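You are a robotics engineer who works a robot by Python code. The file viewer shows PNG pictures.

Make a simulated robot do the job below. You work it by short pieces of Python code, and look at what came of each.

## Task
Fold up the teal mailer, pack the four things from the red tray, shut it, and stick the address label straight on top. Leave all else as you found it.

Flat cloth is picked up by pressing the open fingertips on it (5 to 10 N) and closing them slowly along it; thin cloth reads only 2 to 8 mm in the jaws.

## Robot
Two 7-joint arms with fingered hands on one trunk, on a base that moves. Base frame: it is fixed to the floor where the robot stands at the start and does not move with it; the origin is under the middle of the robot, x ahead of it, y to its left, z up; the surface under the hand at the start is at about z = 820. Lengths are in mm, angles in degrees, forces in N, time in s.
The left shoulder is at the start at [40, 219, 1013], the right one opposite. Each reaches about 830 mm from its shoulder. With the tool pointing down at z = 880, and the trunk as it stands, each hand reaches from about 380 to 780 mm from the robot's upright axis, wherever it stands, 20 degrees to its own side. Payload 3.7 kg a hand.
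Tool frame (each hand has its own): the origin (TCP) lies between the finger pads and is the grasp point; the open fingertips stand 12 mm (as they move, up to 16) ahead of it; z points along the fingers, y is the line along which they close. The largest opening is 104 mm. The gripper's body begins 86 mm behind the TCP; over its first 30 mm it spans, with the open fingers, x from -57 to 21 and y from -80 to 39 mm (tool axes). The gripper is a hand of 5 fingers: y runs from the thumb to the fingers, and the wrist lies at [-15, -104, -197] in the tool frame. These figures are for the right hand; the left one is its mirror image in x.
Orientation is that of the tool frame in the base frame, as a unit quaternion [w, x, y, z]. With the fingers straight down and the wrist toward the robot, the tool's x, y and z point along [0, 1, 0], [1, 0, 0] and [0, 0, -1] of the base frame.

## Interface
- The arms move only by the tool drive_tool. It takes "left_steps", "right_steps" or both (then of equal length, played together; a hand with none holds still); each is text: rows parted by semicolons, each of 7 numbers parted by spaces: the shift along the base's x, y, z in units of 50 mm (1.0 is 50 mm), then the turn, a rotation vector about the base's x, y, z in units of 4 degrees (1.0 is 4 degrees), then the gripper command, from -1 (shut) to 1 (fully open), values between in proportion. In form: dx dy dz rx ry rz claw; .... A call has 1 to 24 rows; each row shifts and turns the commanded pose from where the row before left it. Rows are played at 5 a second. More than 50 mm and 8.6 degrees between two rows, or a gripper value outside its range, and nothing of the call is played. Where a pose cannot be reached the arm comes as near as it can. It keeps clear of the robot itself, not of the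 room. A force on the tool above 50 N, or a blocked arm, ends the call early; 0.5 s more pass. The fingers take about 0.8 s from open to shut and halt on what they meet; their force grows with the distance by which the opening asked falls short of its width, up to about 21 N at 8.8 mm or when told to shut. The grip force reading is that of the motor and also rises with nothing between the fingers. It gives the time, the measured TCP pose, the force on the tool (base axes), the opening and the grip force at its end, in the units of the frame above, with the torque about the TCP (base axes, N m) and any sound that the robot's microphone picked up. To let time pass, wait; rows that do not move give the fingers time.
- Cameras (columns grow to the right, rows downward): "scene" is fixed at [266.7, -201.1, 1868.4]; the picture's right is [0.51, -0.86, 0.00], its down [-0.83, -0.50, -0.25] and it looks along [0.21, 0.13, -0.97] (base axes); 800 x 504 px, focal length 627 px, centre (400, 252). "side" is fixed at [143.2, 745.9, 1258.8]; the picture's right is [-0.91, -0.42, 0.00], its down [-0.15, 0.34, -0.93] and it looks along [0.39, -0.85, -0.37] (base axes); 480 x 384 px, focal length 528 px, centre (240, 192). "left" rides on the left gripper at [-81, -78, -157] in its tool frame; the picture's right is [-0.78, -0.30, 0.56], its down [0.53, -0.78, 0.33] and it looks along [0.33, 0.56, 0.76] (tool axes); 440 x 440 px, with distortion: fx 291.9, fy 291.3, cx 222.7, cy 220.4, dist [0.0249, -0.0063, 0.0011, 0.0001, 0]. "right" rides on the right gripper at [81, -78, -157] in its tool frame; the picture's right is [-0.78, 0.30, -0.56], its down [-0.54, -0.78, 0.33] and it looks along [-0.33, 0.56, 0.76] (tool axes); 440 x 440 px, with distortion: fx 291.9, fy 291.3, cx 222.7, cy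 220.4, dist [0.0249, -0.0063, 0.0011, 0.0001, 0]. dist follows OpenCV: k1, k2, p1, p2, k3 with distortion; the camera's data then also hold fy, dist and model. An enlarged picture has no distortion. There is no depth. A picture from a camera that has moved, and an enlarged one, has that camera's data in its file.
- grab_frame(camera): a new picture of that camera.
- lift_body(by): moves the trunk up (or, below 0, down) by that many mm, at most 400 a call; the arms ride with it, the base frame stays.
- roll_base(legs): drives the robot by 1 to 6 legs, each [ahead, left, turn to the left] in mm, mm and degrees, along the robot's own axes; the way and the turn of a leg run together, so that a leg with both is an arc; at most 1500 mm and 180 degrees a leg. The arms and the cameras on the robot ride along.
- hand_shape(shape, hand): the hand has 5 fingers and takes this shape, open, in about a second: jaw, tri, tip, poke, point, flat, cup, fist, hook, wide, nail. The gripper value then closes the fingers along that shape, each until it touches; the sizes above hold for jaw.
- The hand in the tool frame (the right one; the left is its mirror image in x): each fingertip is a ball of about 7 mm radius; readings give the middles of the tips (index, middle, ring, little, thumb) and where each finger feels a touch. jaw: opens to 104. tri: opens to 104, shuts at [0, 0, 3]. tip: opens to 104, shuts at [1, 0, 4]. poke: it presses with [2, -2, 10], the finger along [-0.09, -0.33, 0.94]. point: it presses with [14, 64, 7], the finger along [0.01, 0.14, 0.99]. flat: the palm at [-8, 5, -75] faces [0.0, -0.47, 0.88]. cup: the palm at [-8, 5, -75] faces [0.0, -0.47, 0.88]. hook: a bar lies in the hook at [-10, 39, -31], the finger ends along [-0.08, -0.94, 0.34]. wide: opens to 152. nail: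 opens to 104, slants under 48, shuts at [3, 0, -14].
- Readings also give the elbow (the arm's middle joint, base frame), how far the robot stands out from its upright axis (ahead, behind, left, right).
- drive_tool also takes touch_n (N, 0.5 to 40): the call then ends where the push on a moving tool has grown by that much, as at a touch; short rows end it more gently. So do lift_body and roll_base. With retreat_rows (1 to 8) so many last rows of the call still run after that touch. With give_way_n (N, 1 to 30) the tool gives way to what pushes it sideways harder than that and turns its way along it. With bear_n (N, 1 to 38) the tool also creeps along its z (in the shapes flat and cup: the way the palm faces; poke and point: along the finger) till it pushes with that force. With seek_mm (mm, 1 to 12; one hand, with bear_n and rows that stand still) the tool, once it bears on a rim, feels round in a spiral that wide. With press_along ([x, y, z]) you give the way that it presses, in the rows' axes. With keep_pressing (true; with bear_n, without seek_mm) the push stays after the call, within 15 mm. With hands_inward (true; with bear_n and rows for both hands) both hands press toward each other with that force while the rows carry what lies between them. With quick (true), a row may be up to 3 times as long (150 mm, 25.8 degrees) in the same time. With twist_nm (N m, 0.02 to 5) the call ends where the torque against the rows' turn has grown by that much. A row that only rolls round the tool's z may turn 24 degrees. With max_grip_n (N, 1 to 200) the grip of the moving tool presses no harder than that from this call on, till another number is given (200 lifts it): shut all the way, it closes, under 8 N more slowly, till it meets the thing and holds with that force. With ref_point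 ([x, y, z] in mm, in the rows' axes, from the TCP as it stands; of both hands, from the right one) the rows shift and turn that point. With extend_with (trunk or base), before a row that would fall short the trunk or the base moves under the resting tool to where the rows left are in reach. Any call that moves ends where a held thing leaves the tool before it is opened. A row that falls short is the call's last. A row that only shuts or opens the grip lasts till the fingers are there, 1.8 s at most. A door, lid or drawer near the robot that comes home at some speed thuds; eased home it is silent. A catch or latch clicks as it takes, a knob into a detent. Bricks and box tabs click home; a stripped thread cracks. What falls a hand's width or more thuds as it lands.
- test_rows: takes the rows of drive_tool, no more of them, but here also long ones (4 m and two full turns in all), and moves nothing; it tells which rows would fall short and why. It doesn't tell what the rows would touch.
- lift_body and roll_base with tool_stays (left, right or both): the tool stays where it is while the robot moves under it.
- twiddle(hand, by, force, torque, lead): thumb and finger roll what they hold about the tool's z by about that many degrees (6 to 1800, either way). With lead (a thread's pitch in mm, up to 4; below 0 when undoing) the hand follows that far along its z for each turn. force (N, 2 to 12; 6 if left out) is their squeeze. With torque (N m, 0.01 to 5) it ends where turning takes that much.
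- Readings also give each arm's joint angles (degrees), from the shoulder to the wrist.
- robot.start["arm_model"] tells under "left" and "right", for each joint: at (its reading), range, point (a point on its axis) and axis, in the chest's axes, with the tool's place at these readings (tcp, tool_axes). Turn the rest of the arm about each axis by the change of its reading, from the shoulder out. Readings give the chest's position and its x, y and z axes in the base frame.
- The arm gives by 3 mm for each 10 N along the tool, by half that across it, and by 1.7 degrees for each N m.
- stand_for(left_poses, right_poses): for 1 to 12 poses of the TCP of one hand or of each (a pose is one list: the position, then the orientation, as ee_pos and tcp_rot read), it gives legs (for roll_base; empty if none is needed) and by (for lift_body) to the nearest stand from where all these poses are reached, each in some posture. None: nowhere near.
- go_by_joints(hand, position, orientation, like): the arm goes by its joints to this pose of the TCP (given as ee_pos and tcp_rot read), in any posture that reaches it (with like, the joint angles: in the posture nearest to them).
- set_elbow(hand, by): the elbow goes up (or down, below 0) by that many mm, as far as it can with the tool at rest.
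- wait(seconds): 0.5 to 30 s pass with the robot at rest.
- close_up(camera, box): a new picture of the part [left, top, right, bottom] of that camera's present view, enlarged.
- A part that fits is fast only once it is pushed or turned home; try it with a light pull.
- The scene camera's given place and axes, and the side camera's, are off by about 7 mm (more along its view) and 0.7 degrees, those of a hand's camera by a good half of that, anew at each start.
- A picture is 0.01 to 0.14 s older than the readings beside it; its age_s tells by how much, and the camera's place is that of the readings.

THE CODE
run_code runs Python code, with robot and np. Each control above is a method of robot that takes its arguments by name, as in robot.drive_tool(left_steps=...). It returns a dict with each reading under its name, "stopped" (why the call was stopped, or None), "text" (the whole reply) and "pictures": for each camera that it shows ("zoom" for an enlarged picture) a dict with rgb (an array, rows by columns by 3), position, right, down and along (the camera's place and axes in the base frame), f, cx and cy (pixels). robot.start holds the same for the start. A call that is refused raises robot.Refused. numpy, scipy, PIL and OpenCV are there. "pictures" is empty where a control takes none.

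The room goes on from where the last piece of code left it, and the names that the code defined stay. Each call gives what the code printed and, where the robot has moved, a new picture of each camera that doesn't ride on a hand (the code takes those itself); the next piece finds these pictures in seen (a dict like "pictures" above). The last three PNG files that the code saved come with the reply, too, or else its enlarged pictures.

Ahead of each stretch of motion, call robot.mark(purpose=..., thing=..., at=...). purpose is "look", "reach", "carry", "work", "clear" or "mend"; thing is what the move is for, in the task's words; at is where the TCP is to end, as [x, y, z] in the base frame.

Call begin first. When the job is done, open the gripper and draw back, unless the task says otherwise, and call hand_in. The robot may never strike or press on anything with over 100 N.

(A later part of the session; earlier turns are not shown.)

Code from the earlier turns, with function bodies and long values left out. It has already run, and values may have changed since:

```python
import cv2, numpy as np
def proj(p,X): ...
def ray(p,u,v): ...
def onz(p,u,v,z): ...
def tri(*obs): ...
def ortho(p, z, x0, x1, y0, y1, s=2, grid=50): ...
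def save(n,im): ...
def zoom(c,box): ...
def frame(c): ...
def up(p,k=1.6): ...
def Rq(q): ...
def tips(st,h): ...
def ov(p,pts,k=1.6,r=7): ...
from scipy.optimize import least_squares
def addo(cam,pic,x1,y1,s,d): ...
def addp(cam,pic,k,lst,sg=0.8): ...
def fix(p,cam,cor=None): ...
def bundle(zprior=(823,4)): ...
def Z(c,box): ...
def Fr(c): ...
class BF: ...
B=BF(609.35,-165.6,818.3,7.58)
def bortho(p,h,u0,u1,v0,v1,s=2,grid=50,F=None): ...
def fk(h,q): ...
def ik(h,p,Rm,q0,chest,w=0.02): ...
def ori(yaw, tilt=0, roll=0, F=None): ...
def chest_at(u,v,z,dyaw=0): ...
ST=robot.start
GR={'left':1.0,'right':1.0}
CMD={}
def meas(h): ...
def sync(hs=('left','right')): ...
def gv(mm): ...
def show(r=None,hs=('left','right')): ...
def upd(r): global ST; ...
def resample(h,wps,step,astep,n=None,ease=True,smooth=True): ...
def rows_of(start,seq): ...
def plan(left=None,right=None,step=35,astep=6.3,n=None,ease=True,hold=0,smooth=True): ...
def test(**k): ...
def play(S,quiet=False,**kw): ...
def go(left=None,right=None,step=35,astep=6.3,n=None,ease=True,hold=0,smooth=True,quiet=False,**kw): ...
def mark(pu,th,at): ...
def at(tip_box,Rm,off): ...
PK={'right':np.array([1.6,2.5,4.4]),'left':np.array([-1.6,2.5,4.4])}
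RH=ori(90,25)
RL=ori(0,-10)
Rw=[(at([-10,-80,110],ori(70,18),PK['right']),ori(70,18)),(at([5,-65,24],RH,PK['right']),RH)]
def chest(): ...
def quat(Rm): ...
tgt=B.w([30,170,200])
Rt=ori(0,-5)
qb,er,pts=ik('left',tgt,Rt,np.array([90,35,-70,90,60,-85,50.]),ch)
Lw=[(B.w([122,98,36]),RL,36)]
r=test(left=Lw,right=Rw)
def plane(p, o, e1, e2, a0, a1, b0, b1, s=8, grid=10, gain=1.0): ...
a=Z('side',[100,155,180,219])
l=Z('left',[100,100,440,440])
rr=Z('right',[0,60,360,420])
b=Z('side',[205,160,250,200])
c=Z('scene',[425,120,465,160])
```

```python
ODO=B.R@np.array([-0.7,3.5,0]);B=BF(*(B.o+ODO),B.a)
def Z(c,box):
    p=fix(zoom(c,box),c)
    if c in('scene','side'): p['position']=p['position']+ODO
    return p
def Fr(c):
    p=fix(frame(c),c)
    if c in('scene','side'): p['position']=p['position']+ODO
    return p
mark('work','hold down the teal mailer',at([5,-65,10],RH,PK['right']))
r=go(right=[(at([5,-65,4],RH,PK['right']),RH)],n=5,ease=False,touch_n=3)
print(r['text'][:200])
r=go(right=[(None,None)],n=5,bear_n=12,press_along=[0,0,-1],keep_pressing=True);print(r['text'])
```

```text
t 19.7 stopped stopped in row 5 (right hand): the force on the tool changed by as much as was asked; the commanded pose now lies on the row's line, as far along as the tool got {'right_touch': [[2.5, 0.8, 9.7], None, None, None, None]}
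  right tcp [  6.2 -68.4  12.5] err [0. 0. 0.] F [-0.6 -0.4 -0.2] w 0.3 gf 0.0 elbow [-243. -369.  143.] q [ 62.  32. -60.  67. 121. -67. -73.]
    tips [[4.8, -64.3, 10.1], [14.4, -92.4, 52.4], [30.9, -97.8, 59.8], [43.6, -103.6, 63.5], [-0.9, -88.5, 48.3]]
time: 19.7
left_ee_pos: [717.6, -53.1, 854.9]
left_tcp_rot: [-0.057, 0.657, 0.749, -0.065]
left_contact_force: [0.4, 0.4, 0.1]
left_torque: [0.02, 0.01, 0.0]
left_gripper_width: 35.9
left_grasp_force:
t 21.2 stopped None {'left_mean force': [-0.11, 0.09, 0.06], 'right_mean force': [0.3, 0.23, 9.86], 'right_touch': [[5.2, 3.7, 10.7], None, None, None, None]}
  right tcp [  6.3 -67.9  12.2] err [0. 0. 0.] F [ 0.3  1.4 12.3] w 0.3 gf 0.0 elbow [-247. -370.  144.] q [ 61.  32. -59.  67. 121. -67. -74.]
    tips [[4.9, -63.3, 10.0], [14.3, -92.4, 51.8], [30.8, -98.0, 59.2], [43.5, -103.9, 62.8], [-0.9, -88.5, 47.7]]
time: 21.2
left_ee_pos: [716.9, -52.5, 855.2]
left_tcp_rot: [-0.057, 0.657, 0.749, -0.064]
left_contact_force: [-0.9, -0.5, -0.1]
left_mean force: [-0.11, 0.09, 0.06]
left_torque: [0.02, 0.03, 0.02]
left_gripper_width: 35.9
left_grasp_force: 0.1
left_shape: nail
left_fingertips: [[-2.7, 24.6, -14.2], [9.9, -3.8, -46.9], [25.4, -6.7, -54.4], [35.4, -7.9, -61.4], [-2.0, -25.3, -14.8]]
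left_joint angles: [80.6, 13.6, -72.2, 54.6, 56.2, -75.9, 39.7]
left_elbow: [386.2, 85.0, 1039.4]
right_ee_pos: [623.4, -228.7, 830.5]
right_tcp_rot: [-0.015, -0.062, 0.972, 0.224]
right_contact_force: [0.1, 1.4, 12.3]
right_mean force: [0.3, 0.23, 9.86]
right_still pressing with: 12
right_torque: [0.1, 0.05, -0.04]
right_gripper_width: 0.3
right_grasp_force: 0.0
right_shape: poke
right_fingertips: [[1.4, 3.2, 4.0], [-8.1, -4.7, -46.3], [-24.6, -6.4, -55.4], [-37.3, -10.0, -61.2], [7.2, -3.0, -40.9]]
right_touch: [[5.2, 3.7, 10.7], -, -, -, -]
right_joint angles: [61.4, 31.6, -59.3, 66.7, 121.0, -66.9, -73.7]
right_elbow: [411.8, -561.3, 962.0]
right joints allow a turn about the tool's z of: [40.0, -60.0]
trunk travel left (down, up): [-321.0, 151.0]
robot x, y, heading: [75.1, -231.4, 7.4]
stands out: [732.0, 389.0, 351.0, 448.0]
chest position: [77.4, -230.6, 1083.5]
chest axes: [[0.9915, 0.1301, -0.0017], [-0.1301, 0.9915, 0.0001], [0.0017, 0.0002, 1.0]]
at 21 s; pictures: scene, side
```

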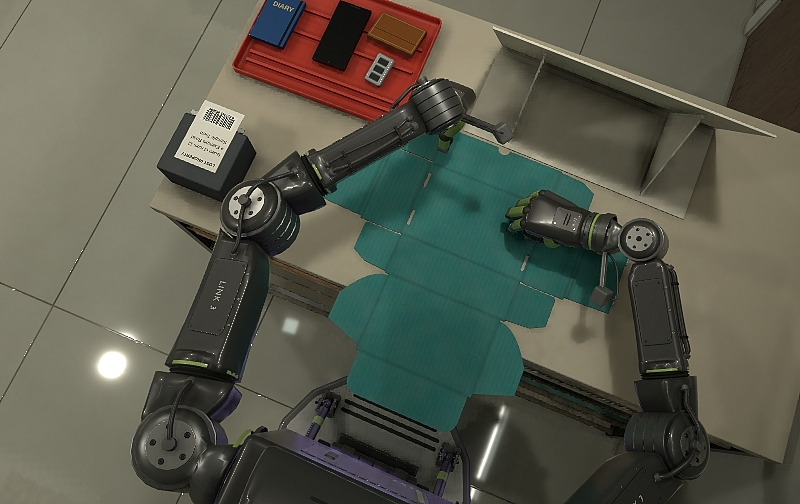

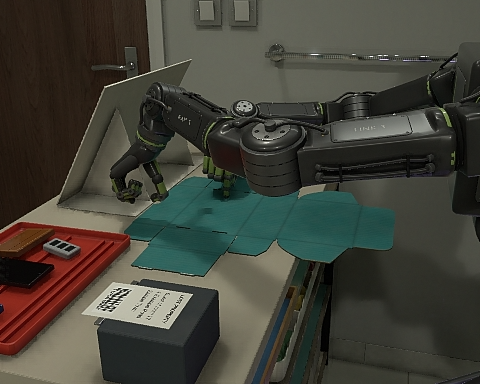

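```python
IX=np.array([-2.7,24.6,-14.2]);TH=np.array([-2.0,-25.3,-14.8])
mark('reach','front wall of the teal mailer',at([157,99,8],RL,IX))
go(left=[(at([157,99,18],RL,IX),RL)],quiet=True)
r=go(left=[(at([157,99,4],RL,IX),RL)],n=6,ease=False,touch_n=2)
mark('work','front wall of the teal mailer',at([149,99,8],RL,IX))
p=CMD['left'][0]
r=go(left=[(p+B.R@[-7,0,0],None)],n=5,hold=2,ease=False,bear_n=3,press_along=[0,0,-1])
def look(*items,k=1.4,name='a',gain=1.3):
    ims=[]
    for c_,box in items:
        p_=Z(c_,box);im=p_['rgb'];s_=640/im.shape[0];ims.append(cv2.resize(im,(int(im.shape[1]*s_),640),interpolation=cv2.INTER_CUBIC))
    save(name,np.clip(np.hstack(ims)*gain,0,255))
look(('side',[105,180,175,236]),('left',[170,170,290,290]))
```

```text
t 24.1 stopped stopped in row 6 (left hand): the force on the tool changed by as much as was asked; the commanded pose now lies on the row's line, as far along as the tool got {'left_touch': [[-4.7, 29.9, -7.6], None, None, None, None], 'right_touch': [[6.9, -2.8, 9.0], None, None, None, None]}
  left tcp [129.3 102.2  -0.8] err [0. 0. 0.] F [ 0.6 -0.7  1.7] w 36.1 gf 0.0 elbow [-189.  269.  205.] q [ 77.  13. -72.  51.  55. -71.  38.]
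    tips [[156.0, 99.4, 9.0], [133.6, 112.0, 46.1], [132.0, 127.5, 54.0], [132.1, 137.5, 61.1], [106.9, 100.2, 18.1]]
t 25.6 stopped None {'left_mean force': [1.93, -0.25, 3.5], 'left_touch': [[-3.8, 26.9, -7.6], None, None, None, None], 'right_mean force': [-3.29, 1.59, 11.33], 'right_touch': [[6.0, -3.9, 9.0], None, None, None, None]}
  left tcp [124.9 101.5  -0.1] err [0. 0. 0.] F [ 1.9 -0.2  2.7] w 35.5 gf 0.0 elbow [-192.  278.  198.] q [ 77.  14. -72.  54.  54. -72.  39.]
    tips [[151.8, 100.6, 8.4], [128.8, 111.3, 46.8], [127.2, 126.8, 54.7], [127.1, 136.8, 61.9], [102.4, 99.5, 18.6]]
at 26 s; pictures: scene, side, a.png
```

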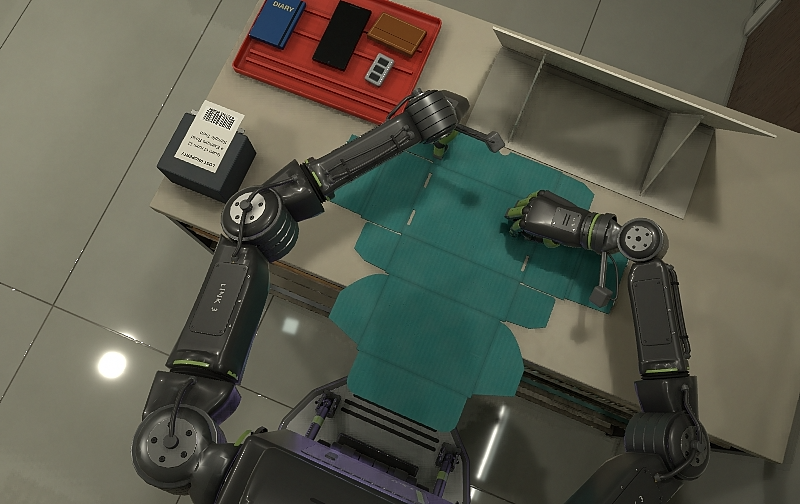

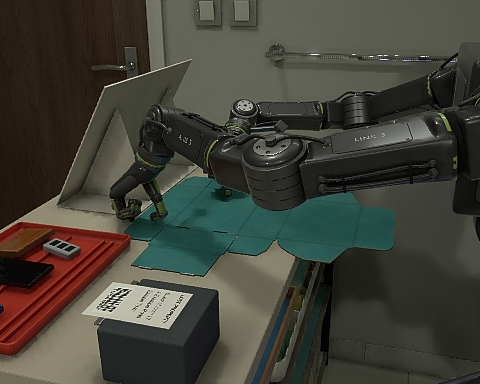

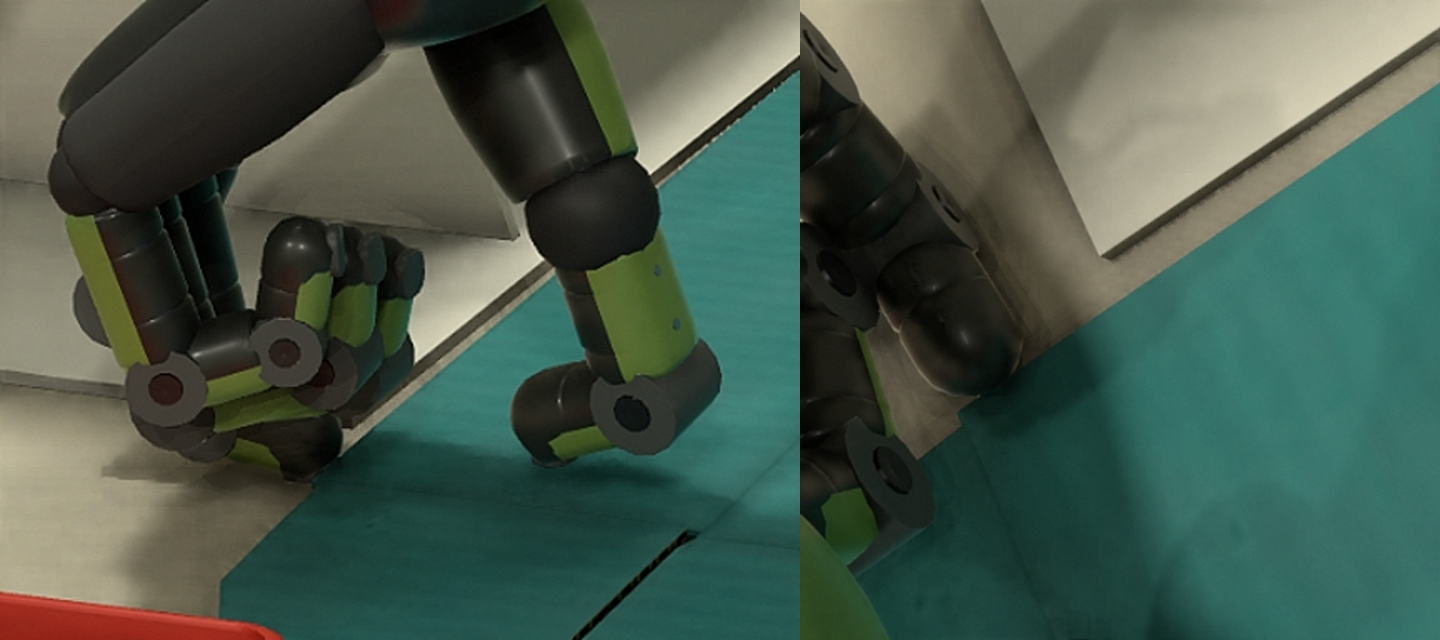

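```python
p=CMD['left'][0]
r=go(left=[(p+B.R@[-3,0,0],None)],n=3,hold=3,ease=False,bear_n=3,press_along=[0,0,-1])
look(('side',[120,200,160,232]),('left',[180,210,250,280]))
```

```text
t 27.3 stopped None {'left_mean force': [3.1, 0.04, 2.87], 'left_touch': [[-0.7, 26.2, -8.1], None, None, None, None], 'right_mean force': [-1.91, 1.12, 11.15], 'right_touch': [[6.2, -4.5, 8.2], None, None, None, None]}
  left tcp [121.3 102.7  -0.8] err [0. 0. 0.] F [4.4 0.2 3. ] w 36.6 gf 0.1 elbow [-193.  285.  199.] q [ 77.  15. -72.  56.  54. -72.  40.]
    tips [[149.5, 102.0, 8.7], [125.2, 112.5, 46.1], [123.6, 128.0, 54.0], [123.5, 138.0, 61.2], [98.0, 100.2, 17.9]]
at 27 s; pictures: scene, side, a.png
```

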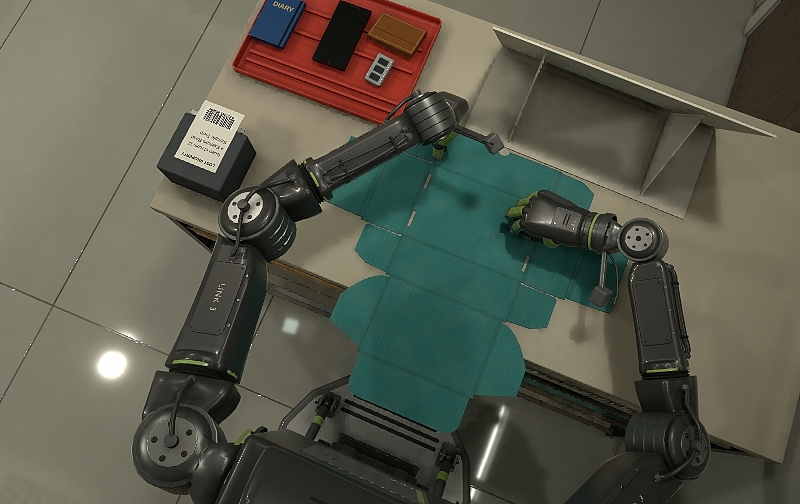

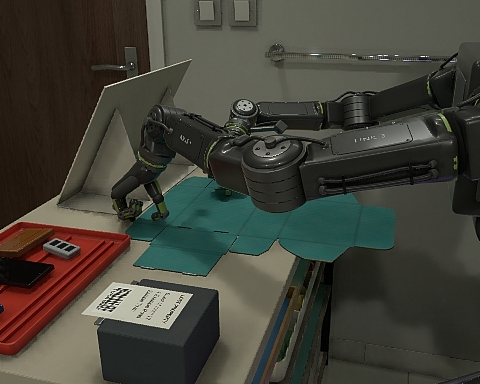

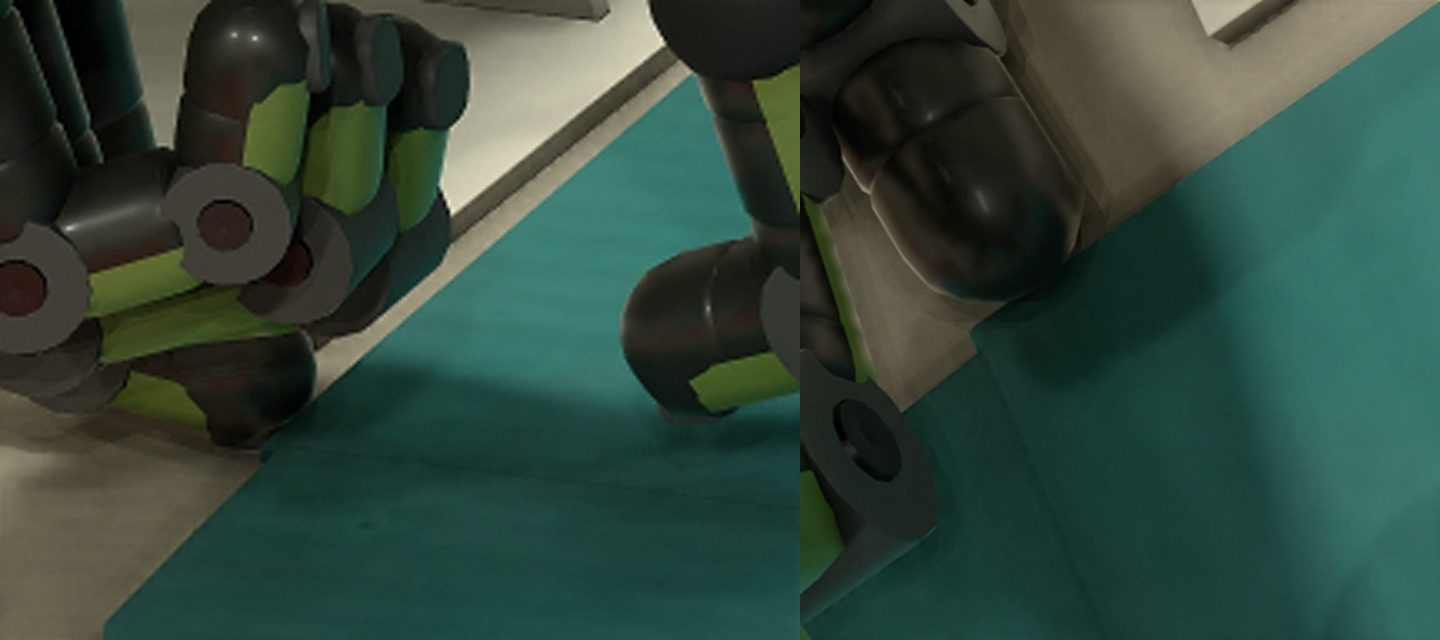

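```python
p=CMD['left'][0]
r=go(left=[(p+B.R@[-0.8,0,3],None),(p+B.R@[-2,0,9],None),(p+B.R@[-4,0,17],None)],n=5,hold=3,ease=False)
look(('side',[110,185,170,233]),('left',[170,190,270,290]))
```

```text
t 30.0 stopped None {'left_mean force': [0.15, -0.1, -0.06], 'right_mean force': [-2.55, 0.21, 11.78], 'right_touch': [[5.7, -5.2, 7.9], None, None, None, None]}
  left tcp [117.8 102.1  14.7] err [ 0.5 -0.6 -1.5] F [-0.8  0.  -0.2] w 36.3 gf 0.1 elbow [-192.  287.  208.] q [ 78.  15. -72.  57.  54. -75.  41.]
    tips [[144.9, 100.0, 24.7], [121.9, 111.9, 61.6], [120.4, 127.4, 69.5], [120.4, 137.4, 76.6], [95.3, 100.1, 33.8]]
at 30 s; pictures: scene, side, a.png
```

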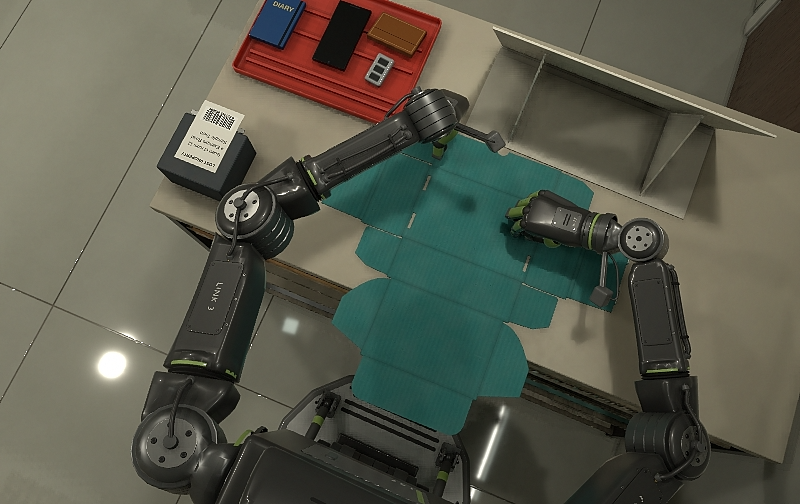

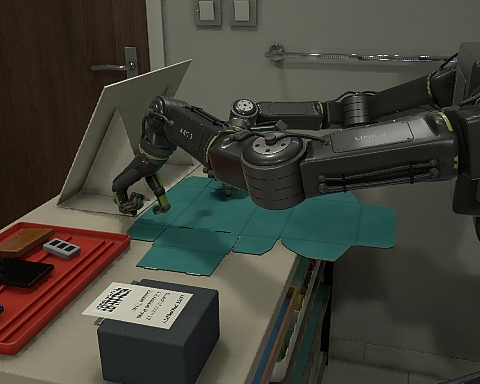

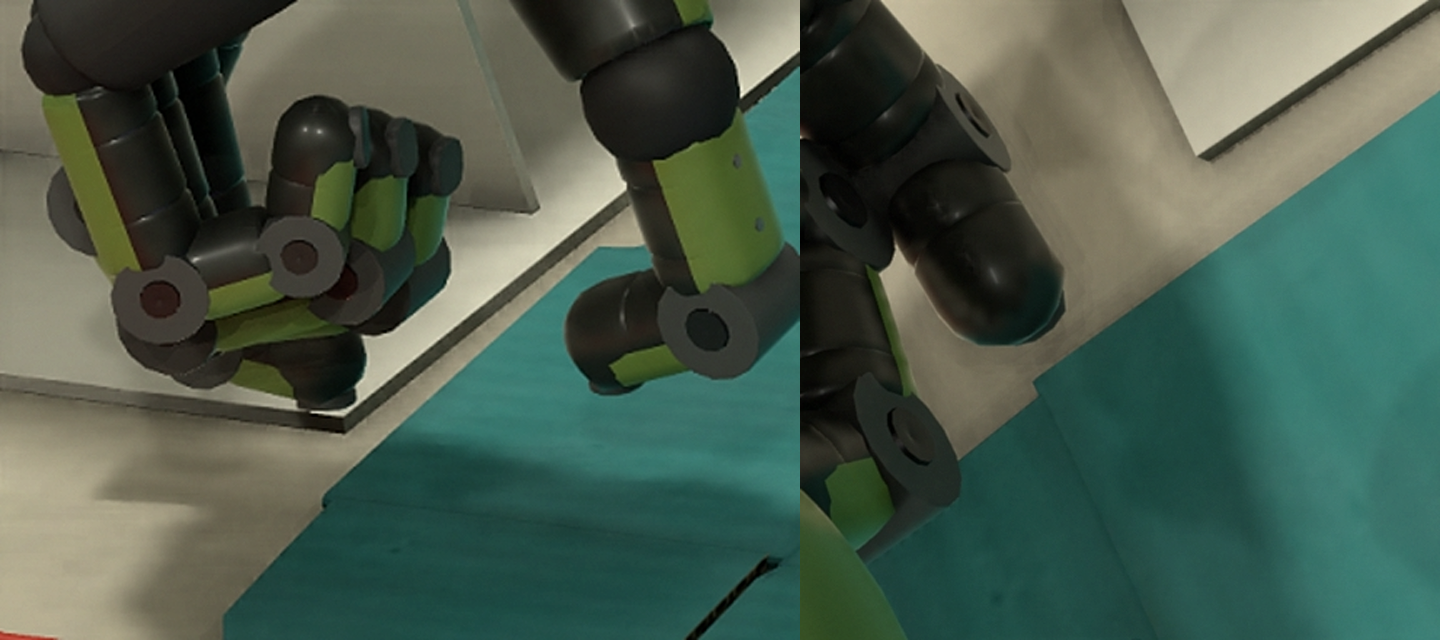

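```python
from scipy.ndimage import distance_transform_edt, map_coordinates, gaussian_filter
def tealness(rgb):
    x=rgb.astype(float);return (np.minimum(x[...,1],x[...,2]*1.15)-x[...,0])/(x.sum(-1)/3+15)
def fitflat(segs,p=None,h=3,rng=9):
    # segs: (u0,v0,u1,v1) outline pieces; fits shift and turn of the blank
    p=p or Z('scene',[310,110,650,440]);T=gaussian_filter(tealness(p['rgb']),.7);A=[];b=[]
    for u0,v0,u1,v1 in segs:
        d=np.array([u1-u0,v1-v0],float);L=np.linalg.norm(d);d/=L;nn=np.array([-d[1],d[0]])
        for t in np.arange(2,L-1,3):
            c=np.array([u0,v0])+d*t;s=np.arange(-rng,rng+.01,.25)
            uv=proj(p,B.w(np.c_[c+s[:,None]*nn,np.full(len(s),h)]));y=map_coordinates(T,[uv[:,1]-.0,uv[:,0]-.0],order=1)
            lo,hi=y[:4].mean(),y[-4:].mean()
            if abs(hi-lo)<.45: continue
            f=np.clip((y-lo)/(hi-lo),0,1);e=rng-(f>.5).sum()*.25
            A.append([nn[0],nn[1],np.radians(1)*(-c[1]*nn[0]+c[0]*nn[1])]);b.append(e)
    A=np.array(A);b=np.array(b);s=least_squares(lambda x:A@x-b,np.zeros(3),loss='soft_l1',f_scale=.5)
    print('fit',np.round(s.x,2).tolist(),len(b),'res',np.median(abs(s.fun)).round(2));return s.x
def shiftB(x):
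    global B;o=B.w([x[0],x[1],0]);B=BF(o[0],o[1],B.o[2],B.a+x[2])
def mir(s): return s+[(a,-b,c,-d) for a,b,c,d in s]
FLAT=mir([(-20,269,20,269),(68.8,200,66,265),(-68.8,200,-66,265),(80,178,125,178),(-80,178,-125,178),(147,15,147,105),(-356.5,0,-356.5,75),(-295,98.5,-335,98.5),(-215,169,-255,169)])
B0=B
pp=Z('scene',[310,110,650,440])
for i in range(3): shiftB(fitflat(FLAT,pp,rng=14 if i==0 else 6))
print(B.o,B.a);save('a',bortho(pp,3,-380,200,-300,300,1.6,50));show()
```

```text
fit [-2.48, -1.26, 1.38] 227 res 0.36
fit [0.18, -0.23, -0.01] 227 res 0.34
fit [-0.01, -0.02, 0.0] 227 res 0.28
[ 606.1 -164.   818.3] 8.943574429123498
t 30.0 stopped None {'left_mean force': [0.15, -0.1, -0.06], 'right_mean force': [-2.55, 0.21, 11.78], 'right_touch': [[5.7, -5.2, 7.9], None, None, None, None]}
  left tcp [122.5 100.7  14.7] err [ 0.5 -0.7 -1.5] F [-0.8  0.  -0.2] w 36.3 gf 0.1 elbow [-182.  293.  208.] q [ 78.  15. -72.  57.  54. -75.  41.]
    tips [[149.5, 98.0, 24.7], [126.9, 110.4, 61.6], [125.7, 126.0, 69.5], [126.0, 135.9, 76.6], [100.0, 99.2, 33.8]]
  right tcp [  7.8 -68.2  14.7] err [ 0.8 -1.6  2.5] F [-2.5  0.7 12.2] w 0.3 gf 0.1 elbow [-255. -360.  142.] q [ 62.  32. -59.  67. 121. -67. -73.]
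    tips [[3.1, -74.3, 11.6], [15.1, -92.6, 54.5], [31.4, -98.5, 62.0], [44.0, -104.6, 65.7], [-0.1, -88.3, 50.3]]
at 30 s; pictures: a.png
```

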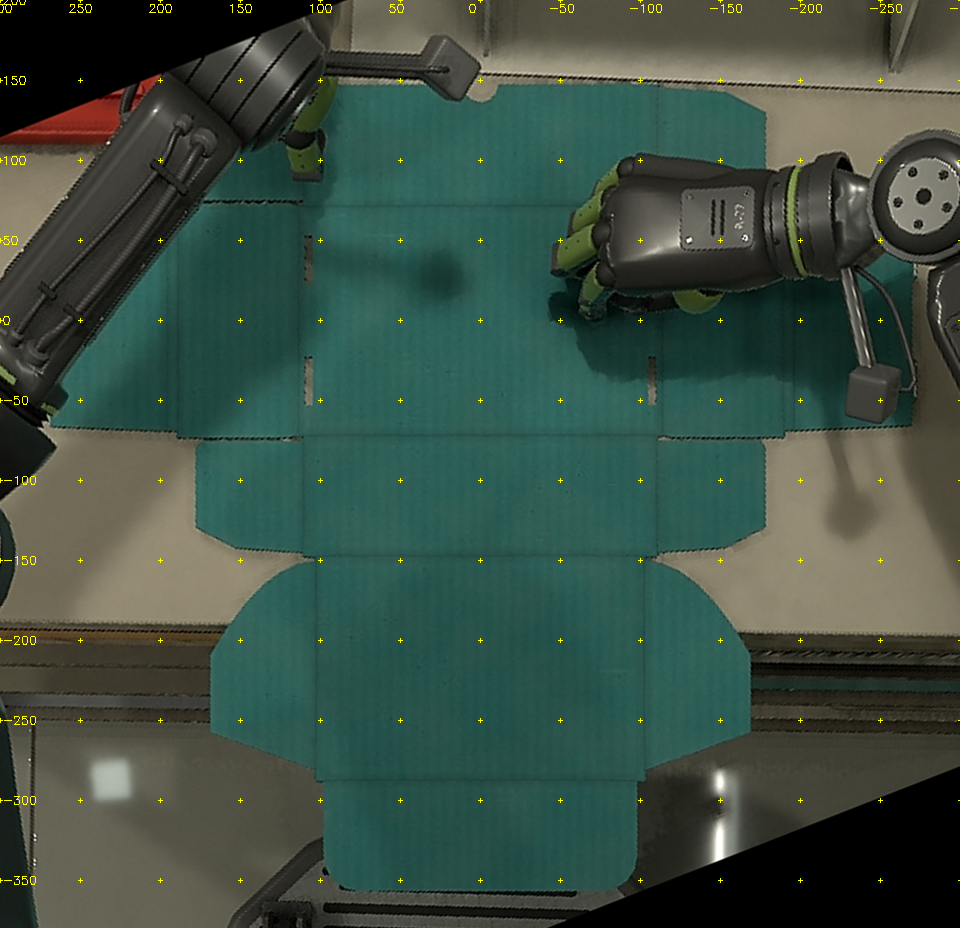

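```python
mark('mend','hold down the teal mailer',B.w([-35,-15,14]))
go(right=[(CMD['right'][0]+[0,0,35],ori(90,15))],quiet=True)
r=upd(robot.hand_shape(shape='jaw',hand='right'));GR['right']=1.0
RL=ori(0,-18)
go(right=[(B.w([-35,-15,24]),ori(90,0),104)],left=[(at([157,98,16],RL,IX),RL)],hold=1)
r=go(right=[(B.w([-35,-15,10]),None)],n=5,ease=False,touch_n=4,quiet=True)
r=go(right=[(None,None)],n=6,bear_n=20,press_along=[0,0,-1],keep_pressing=True)
r=go(left=[(at([157,98,4],RL,IX),RL)],n=6,ease=False,touch_n=2)
look(('side',[120,200,160,232]),('left',[180,210,250,280]))
```

```text
t 34.1 stopped None {}
  left tcp [128.7  99.5   9.9] err [-0.5 -1.2 -0.2] F [ 0.5 -0.4  0.6] w 36.3 gf 0.1 elbow [-174.  244.  219.] q [ 81.   7. -70.  37.  60. -77.  30.]
    tips [[157.0, 97.5, 15.8], [139.8, 109.5, 55.6], [139.4, 125.0, 63.6], [140.5, 135.0, 70.6], [109.3, 97.6, 32.1]]
  right tcp [-35.9 -18.   18.7] err [-0.9 -3.  -5.3] F [ 0.6  0.3 -0.4] w 97.9 gf 0.1 elbow [-218. -337.  196.] q [ 75.  27. -76.  82. 100. -67. -42.]
    tips [[-42.4, 40.0, 14.5], [-25.5, 41.4, 13.2], [-9.3, 41.4, 18.8], [7.4, 38.2, 37.0], [-35.8, -77.1, 17.0]]
t 37.0 stopped None {'left_mean force': [0.03, -0.2, -0.22], 'right_mean force': [-0.67, -3.36, 15.04], 'right_touch': [None, [-7.3, 60.8, 11.2], None, None, [-0.5, -60.4, 7.1]]}
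  right tcp [-33.3 -16.1  13.6] err [0. 0. 0.] F [-3.  -4.5 20. ] w 96.7 gf 0.0 elbow [-223. -337.  189.] q [ 74.  27. -75.  82. 100. -66. -44.]
    tips [[-39.6, 42.1, 11.2], [-23.2, 42.9, 12.8], [-6.5, 43.3, 16.0], [9.8, 39.4, 34.4], [-33.3, -76.0, 11.0]]
t 38.5 stopped stopped in row 5 (left hand): the force on the tool changed by as much as was asked; the commanded pose now lies on the row's line, as far along as the tool got {'left_touch': [[-5.1, 29.7, -7.2], None, None, None, None], 'right_touch': [None, [-8.4, 61.9, 12.2], None, None, [2.6, -59.9, 7.7]]}
  left tcp [127.7  99.1   3.3] err [0. 0. 0.] F [ 0.8 -0.1  1.1] w 35.8 gf 0.0 elbow [-174.  240.  217.] q [ 80.   6. -70.  36.  60. -76.  30.]
    tips [[156.0, 97.1, 9.2], [138.8, 109.1, 49.0], [138.4, 124.6, 57.0], [139.4, 134.6, 64.0], [108.3, 97.1, 25.5]]
at 39 s; pictures: scene, side, a.png
```

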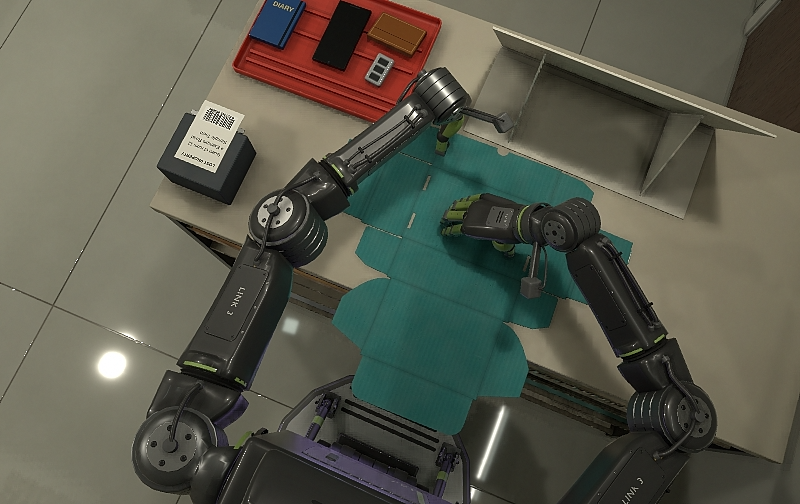

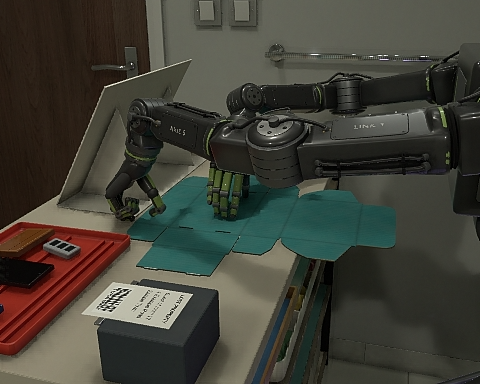

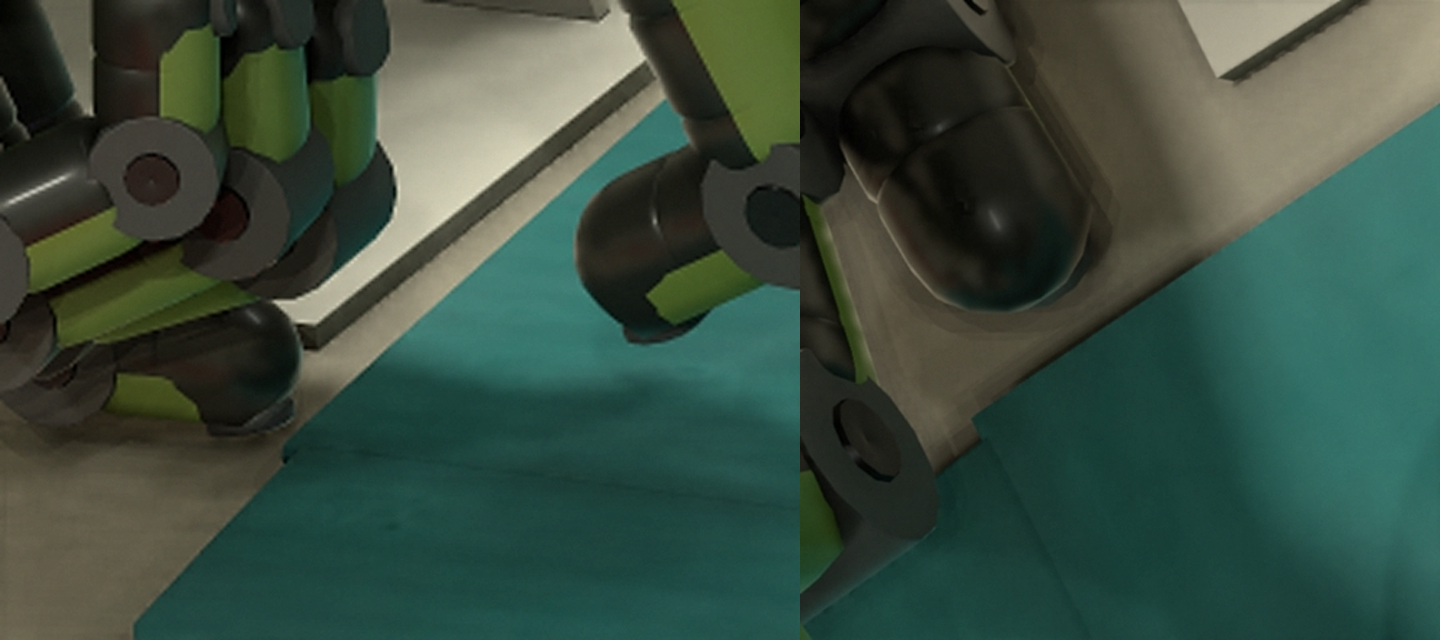

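```python
RL=ori(0,-8)
mark('mend','front wall of the teal mailer',at([160,98,14],RL,[-2.7,35,-11]))
go(left=[(at([160,98,18],RL,[-2.7,35,-11]),RL,56)],hold=3)
print(ST['left_fingertips'])
a=Z('side',[112,185,172,233]);save('a',plane(a,[0,B.l(tips(ST,'left')[0])[1],0],[1,0,0],[0,0,1],70,200,-5,65,10,10,1.8))
```

```text
t 41.0 stopped None {'left_mean force': [-0.04, -0.1, 0.12], 'right_mean force': [-2.38, -6.04, 20.64], 'right_touch': [None, [-8.3, 61.9, 11.8], None, None, [2.5, -58.7, 8.4]]}
  left tcp [125.8 101.   10.9] err [ 2.   0.3 -1.1] F [0.3 0.5 0.8] w 55.5 gf 0.2 elbow [-184.  293.  197.] q [ 77.  16. -71.  58.  52. -74.  43.]
    tips [[161.0, 100.3, 14.1], [128.6, 111.0, 57.9], [126.8, 126.5, 65.7], [126.6, 136.5, 72.7], [91.2, 101.4, 24.2]]
[[-0.7, 34.4, -8.1], [9.9, -3.8, -46.9], [25.4, -6.7, -54.4], [35.4, -7.9, -61.4], [0.4, -36.1, -8.3]]
at 41 s; pictures: scene, side, a.png
```

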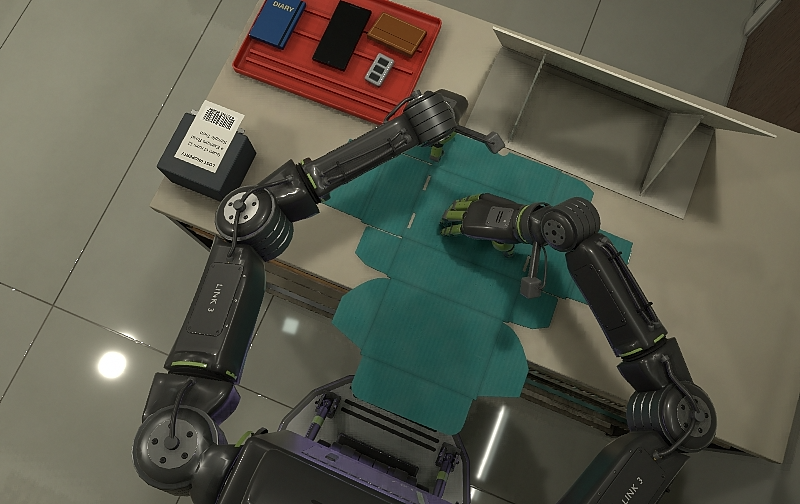

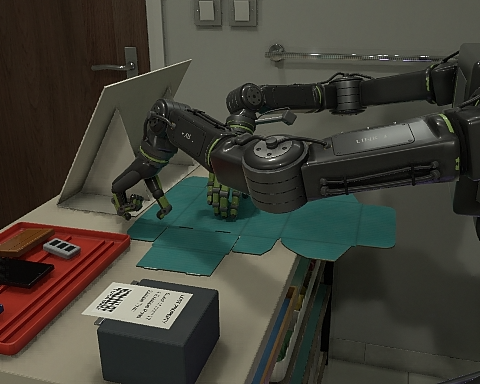

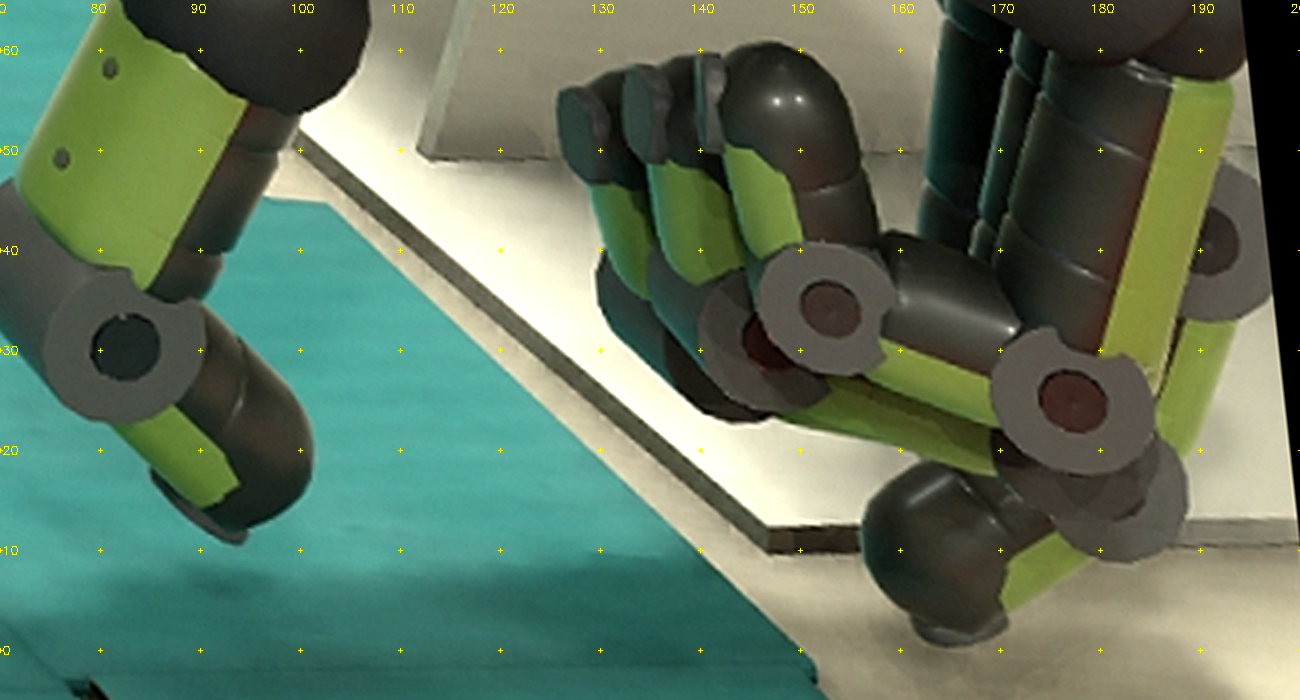

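```python
sync(['left'])
RL=ori(0,-13)
mark('mend','front wall of the teal mailer',at([152,98,9],RL,IX))
go(left=[(at([158,98,12.5],RL,IX),RL,36)],n=3,hold=1)
r=go(left=[(at([157,98,6],RL,IX),RL)],n=4,ease=False,touch_n=1.5)
p=CMD['left'][0]
r=go(left=[(p+B.R@[-10,0,-0.3],None)],n=6,hold=2,ease=False)
look(('side',[120,200,160,232]),('left',[180,210,250,280]))
```

```text
t 42.3 stopped None {'right_touch': [None, [-8.0, 62.0, 11.5], None, None, [3.0, -62.6, 8.3]]}
  left tcp [130.2  99.9   6. ] err [-0.6 -0.8  1.8] F [-0.   0.4 -0.1] w 35.6 gf 0.0 elbow [-178.  268.  204.] q [ 78.  11. -70.  47.  56. -75.  36.]
    tips [[155.9, 98.3, 14.6], [137.1, 108.4, 53.4], [136.7, 124.5, 62.7], [136.4, 135.2, 67.6], [109.6, 98.4, 26.7]]
t 43.7 stopped stopped in row 4 (left hand): the force on the tool changed by as much as was asked; the commanded pose now lies on the row's line, as far along as the tool got {'left_touch': [[-3.8, 29.7, -6.6], None, None, None, None], 'right_touch': [None, [-7.8, 62.1, 11.2], None, None, [2.7, -61.0, 8.6]]}
  left tcp [131.   99.4   0.5] err [0. 0. 0.] F [0.6 0.6 0. ] w 36.3 gf 0.0 elbow [-180.  270.  205.] q [ 78.  11. -70.  47.  55. -74.  36.]
    tips [[158.7, 97.8, 8.4], [137.4, 108.8, 46.9], [137.5, 124.0, 57.2], [137.2, 134.7, 62.1], [109.6, 98.1, 21.3]]
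t 45.8 stopped None {'left_mean force': [3.31, -0.56, 1.4], 'left_touch': [[-0.3, 24.9, -6.6], None, None, None, None], 'right_mean force': [-2.37, -5.4, 20.15], 'right_touch': [None, [-8.0, 62.4, 11.3], None, None, [3.6, -61.5, 8.4]]}
  left tcp [121.8 100.4  -0.1] err [ 0.8  1.1 -0.3] F [ 3.9 -2.  -0.2] w 37.7 gf 0.0 elbow [-179.  279.  200.] q [ 77.  13. -70.  52.  55. -76.  39.]
    tips [[151.4, 99.3, 6.9], [128.0, 109.9, 46.3], [128.2, 125.1, 56.6], [127.9, 135.8, 61.5], [100.2, 99.2, 20.6]]
at 46 s; pictures: scene, side, a.png
```

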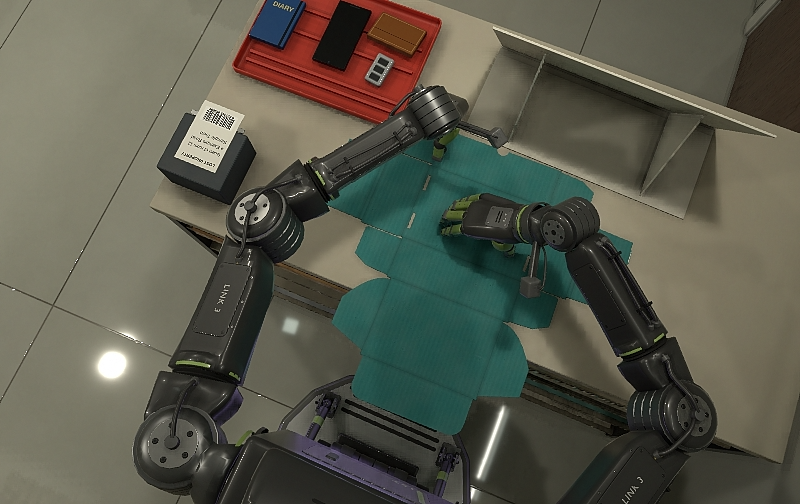

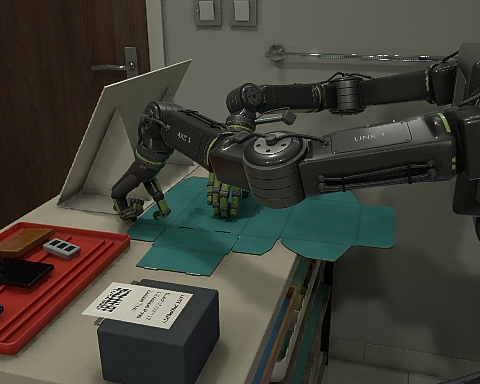

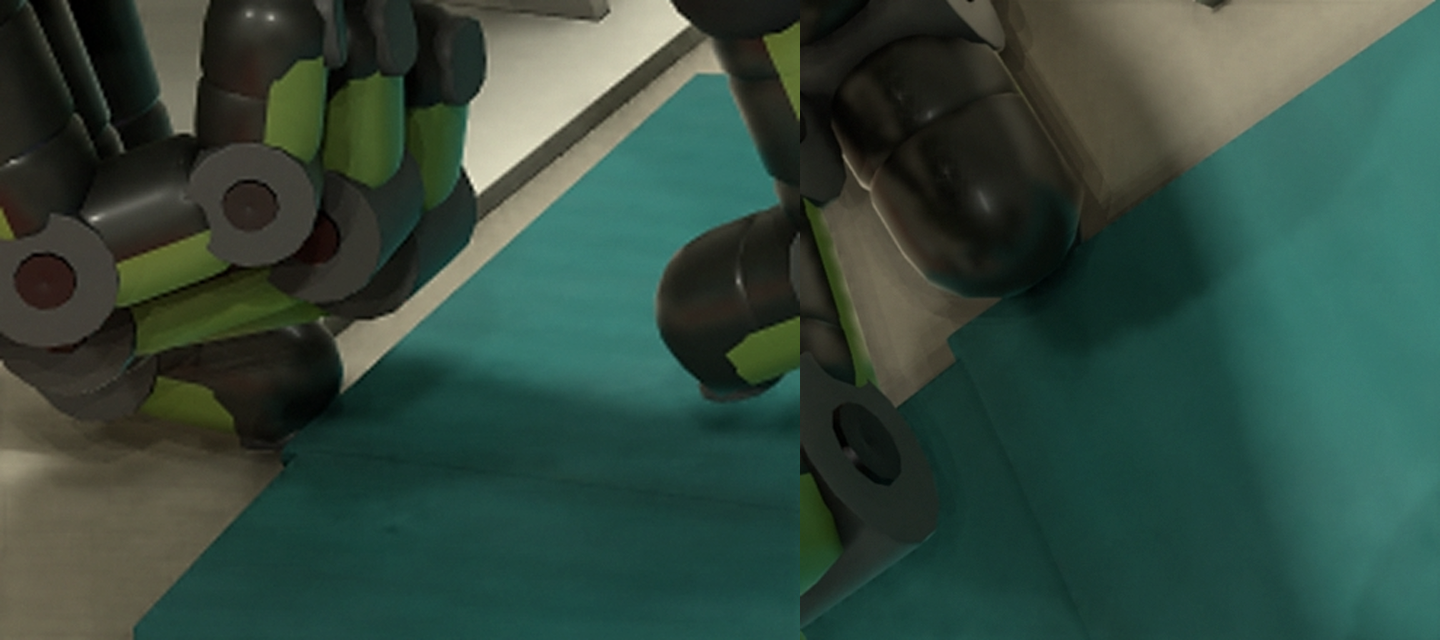

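```python
p0=CMD['left'][0].copy()
def arcp(th,Rr=70.5): return p0+B.R@[Rr*np.cos(np.radians(th))-73.2,0,Rr*np.sin(np.radians(th))]
mark('work','front wall of the teal mailer',arcp(15))
S={'left':[(arcp(t,rr_),RL,GR['left']) for t,rr_ in((0,71.8),(0,70.5),(1,70.5),(3,70.5),(6,70.5),(10,70.5),(15,70.5),(15,70.5),(15,70.5))]}
r=play(S)
look(('side',[110,185,170,233]),('left',[170,190,270,290]))
```

```text
t 48.1 stopped None {'left_mean force': [0.12, -0.43, 0.16], 'right_mean force': [-3.26, -4.82, 19.73], 'right_touch': [None, [-8.8, 63.4, 10.7], None, None, [2.7, -60.7, 8.2]]}
  left tcp [113.5 101.5  17.9] err [-2.5  2.2 -0.5] F [-0.9 -0.2 -0.8] w 36.4 gf 0.1 elbow [-180.  284.  205.] q [ 78.  14. -70.  55.  55. -78.  40.]
    tips [[141.5, 99.8, 26.4], [119.8, 111.0, 64.3], [119.9, 126.2, 74.6], [119.6, 136.9, 79.5], [92.0, 100.2, 38.7]]
at 48 s; pictures: scene, side, a.png
```

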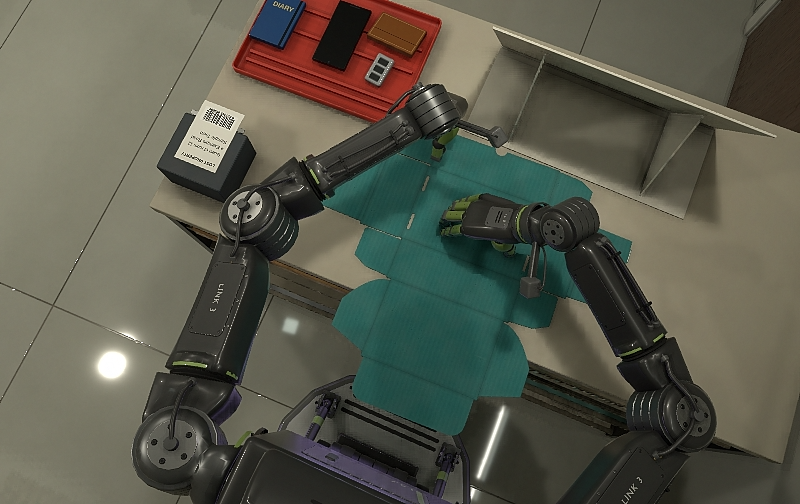

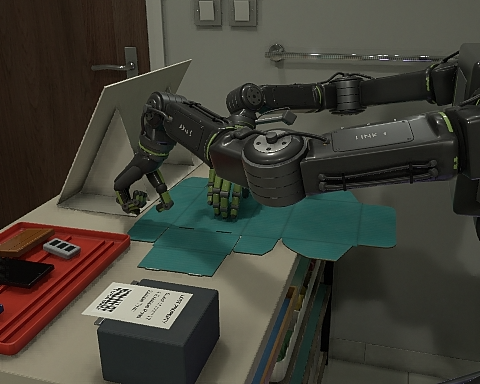

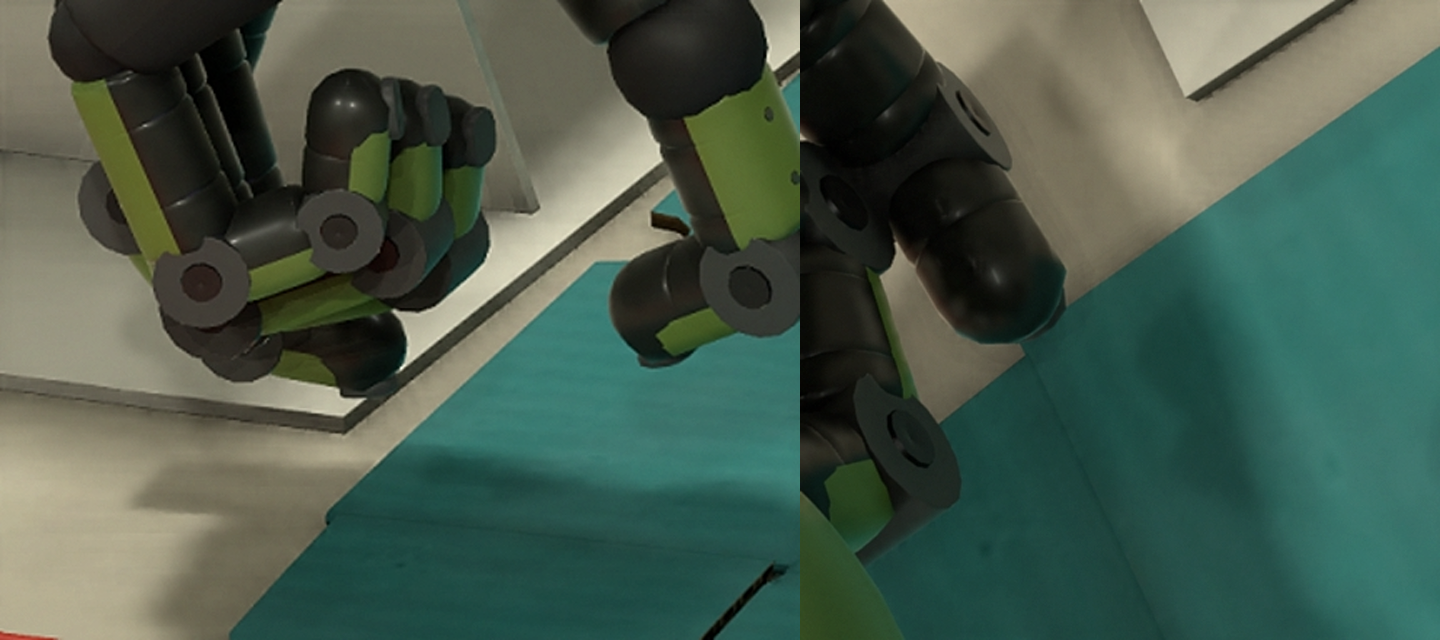

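```python
sync(['left'])
mark('mend','front wall of the teal mailer',B.w([160,98,8]))
go(left=[(B.w([150,100,50]),ori(0,10),104)],quiet=True)
r=upd(robot.hand_shape(shape='poke',hand='left'));GR['left']=1.0
pp=Z('scene',[310,110,650,440])
for i in range(2): shiftB(fitflat(FLAT,pp,rng=7))
RL=ori(0,35)
go(left=[(at([158,97,17],RL,PK['left']),RL)],hold=2);print(ST['left_fingertips'])
a=Z('side',[112,175,192,239]);save('a',plane(a,[0,B.l(tips(ST,'left')[0])[1],0],[1,0,0],[0,0,1],50,200,-5,95,8,10,1.8))
```

```text
fit [-0.82, 1.39, 0.57] 205 res 0.19
fit [-0.04, 0.04, 0.02] 203 res 0.23
t 53.5 stopped None {'left_mean force': [-0.19, 0.19, -0.11], 'right_mean force': [-3.14, -3.72, 19.8], 'right_touch': [None, [-8.0, 62.0, 11.3], None, None, [3.5, -62.1, 8.2]]}
  left tcp [154.8  97.1  21.3] err [ 1.3 -1.5  2.1] F [ 0.1  0.1 -0.5] w 0.0 gf 0.0 elbow [-215.  351.  138.] q [ 64.  26. -76.  84.  -3. -59.  80.]
    tips [[157.7, 94.1, 20.3], [125.2, 105.7, 58.2], [117.0, 122.2, 63.0], [111.6, 134.4, 67.4], [128.6, 91.4, 53.0]]
[[-2.9, 1.8, 2.5], [8.5, -3.1, -47.2], [25.0, -7.0, -55.9], [37.2, -9.0, -62.6], [-5.8, -3.3, -41.0]]
at 54 s; pictures: scene, side, a.png
```

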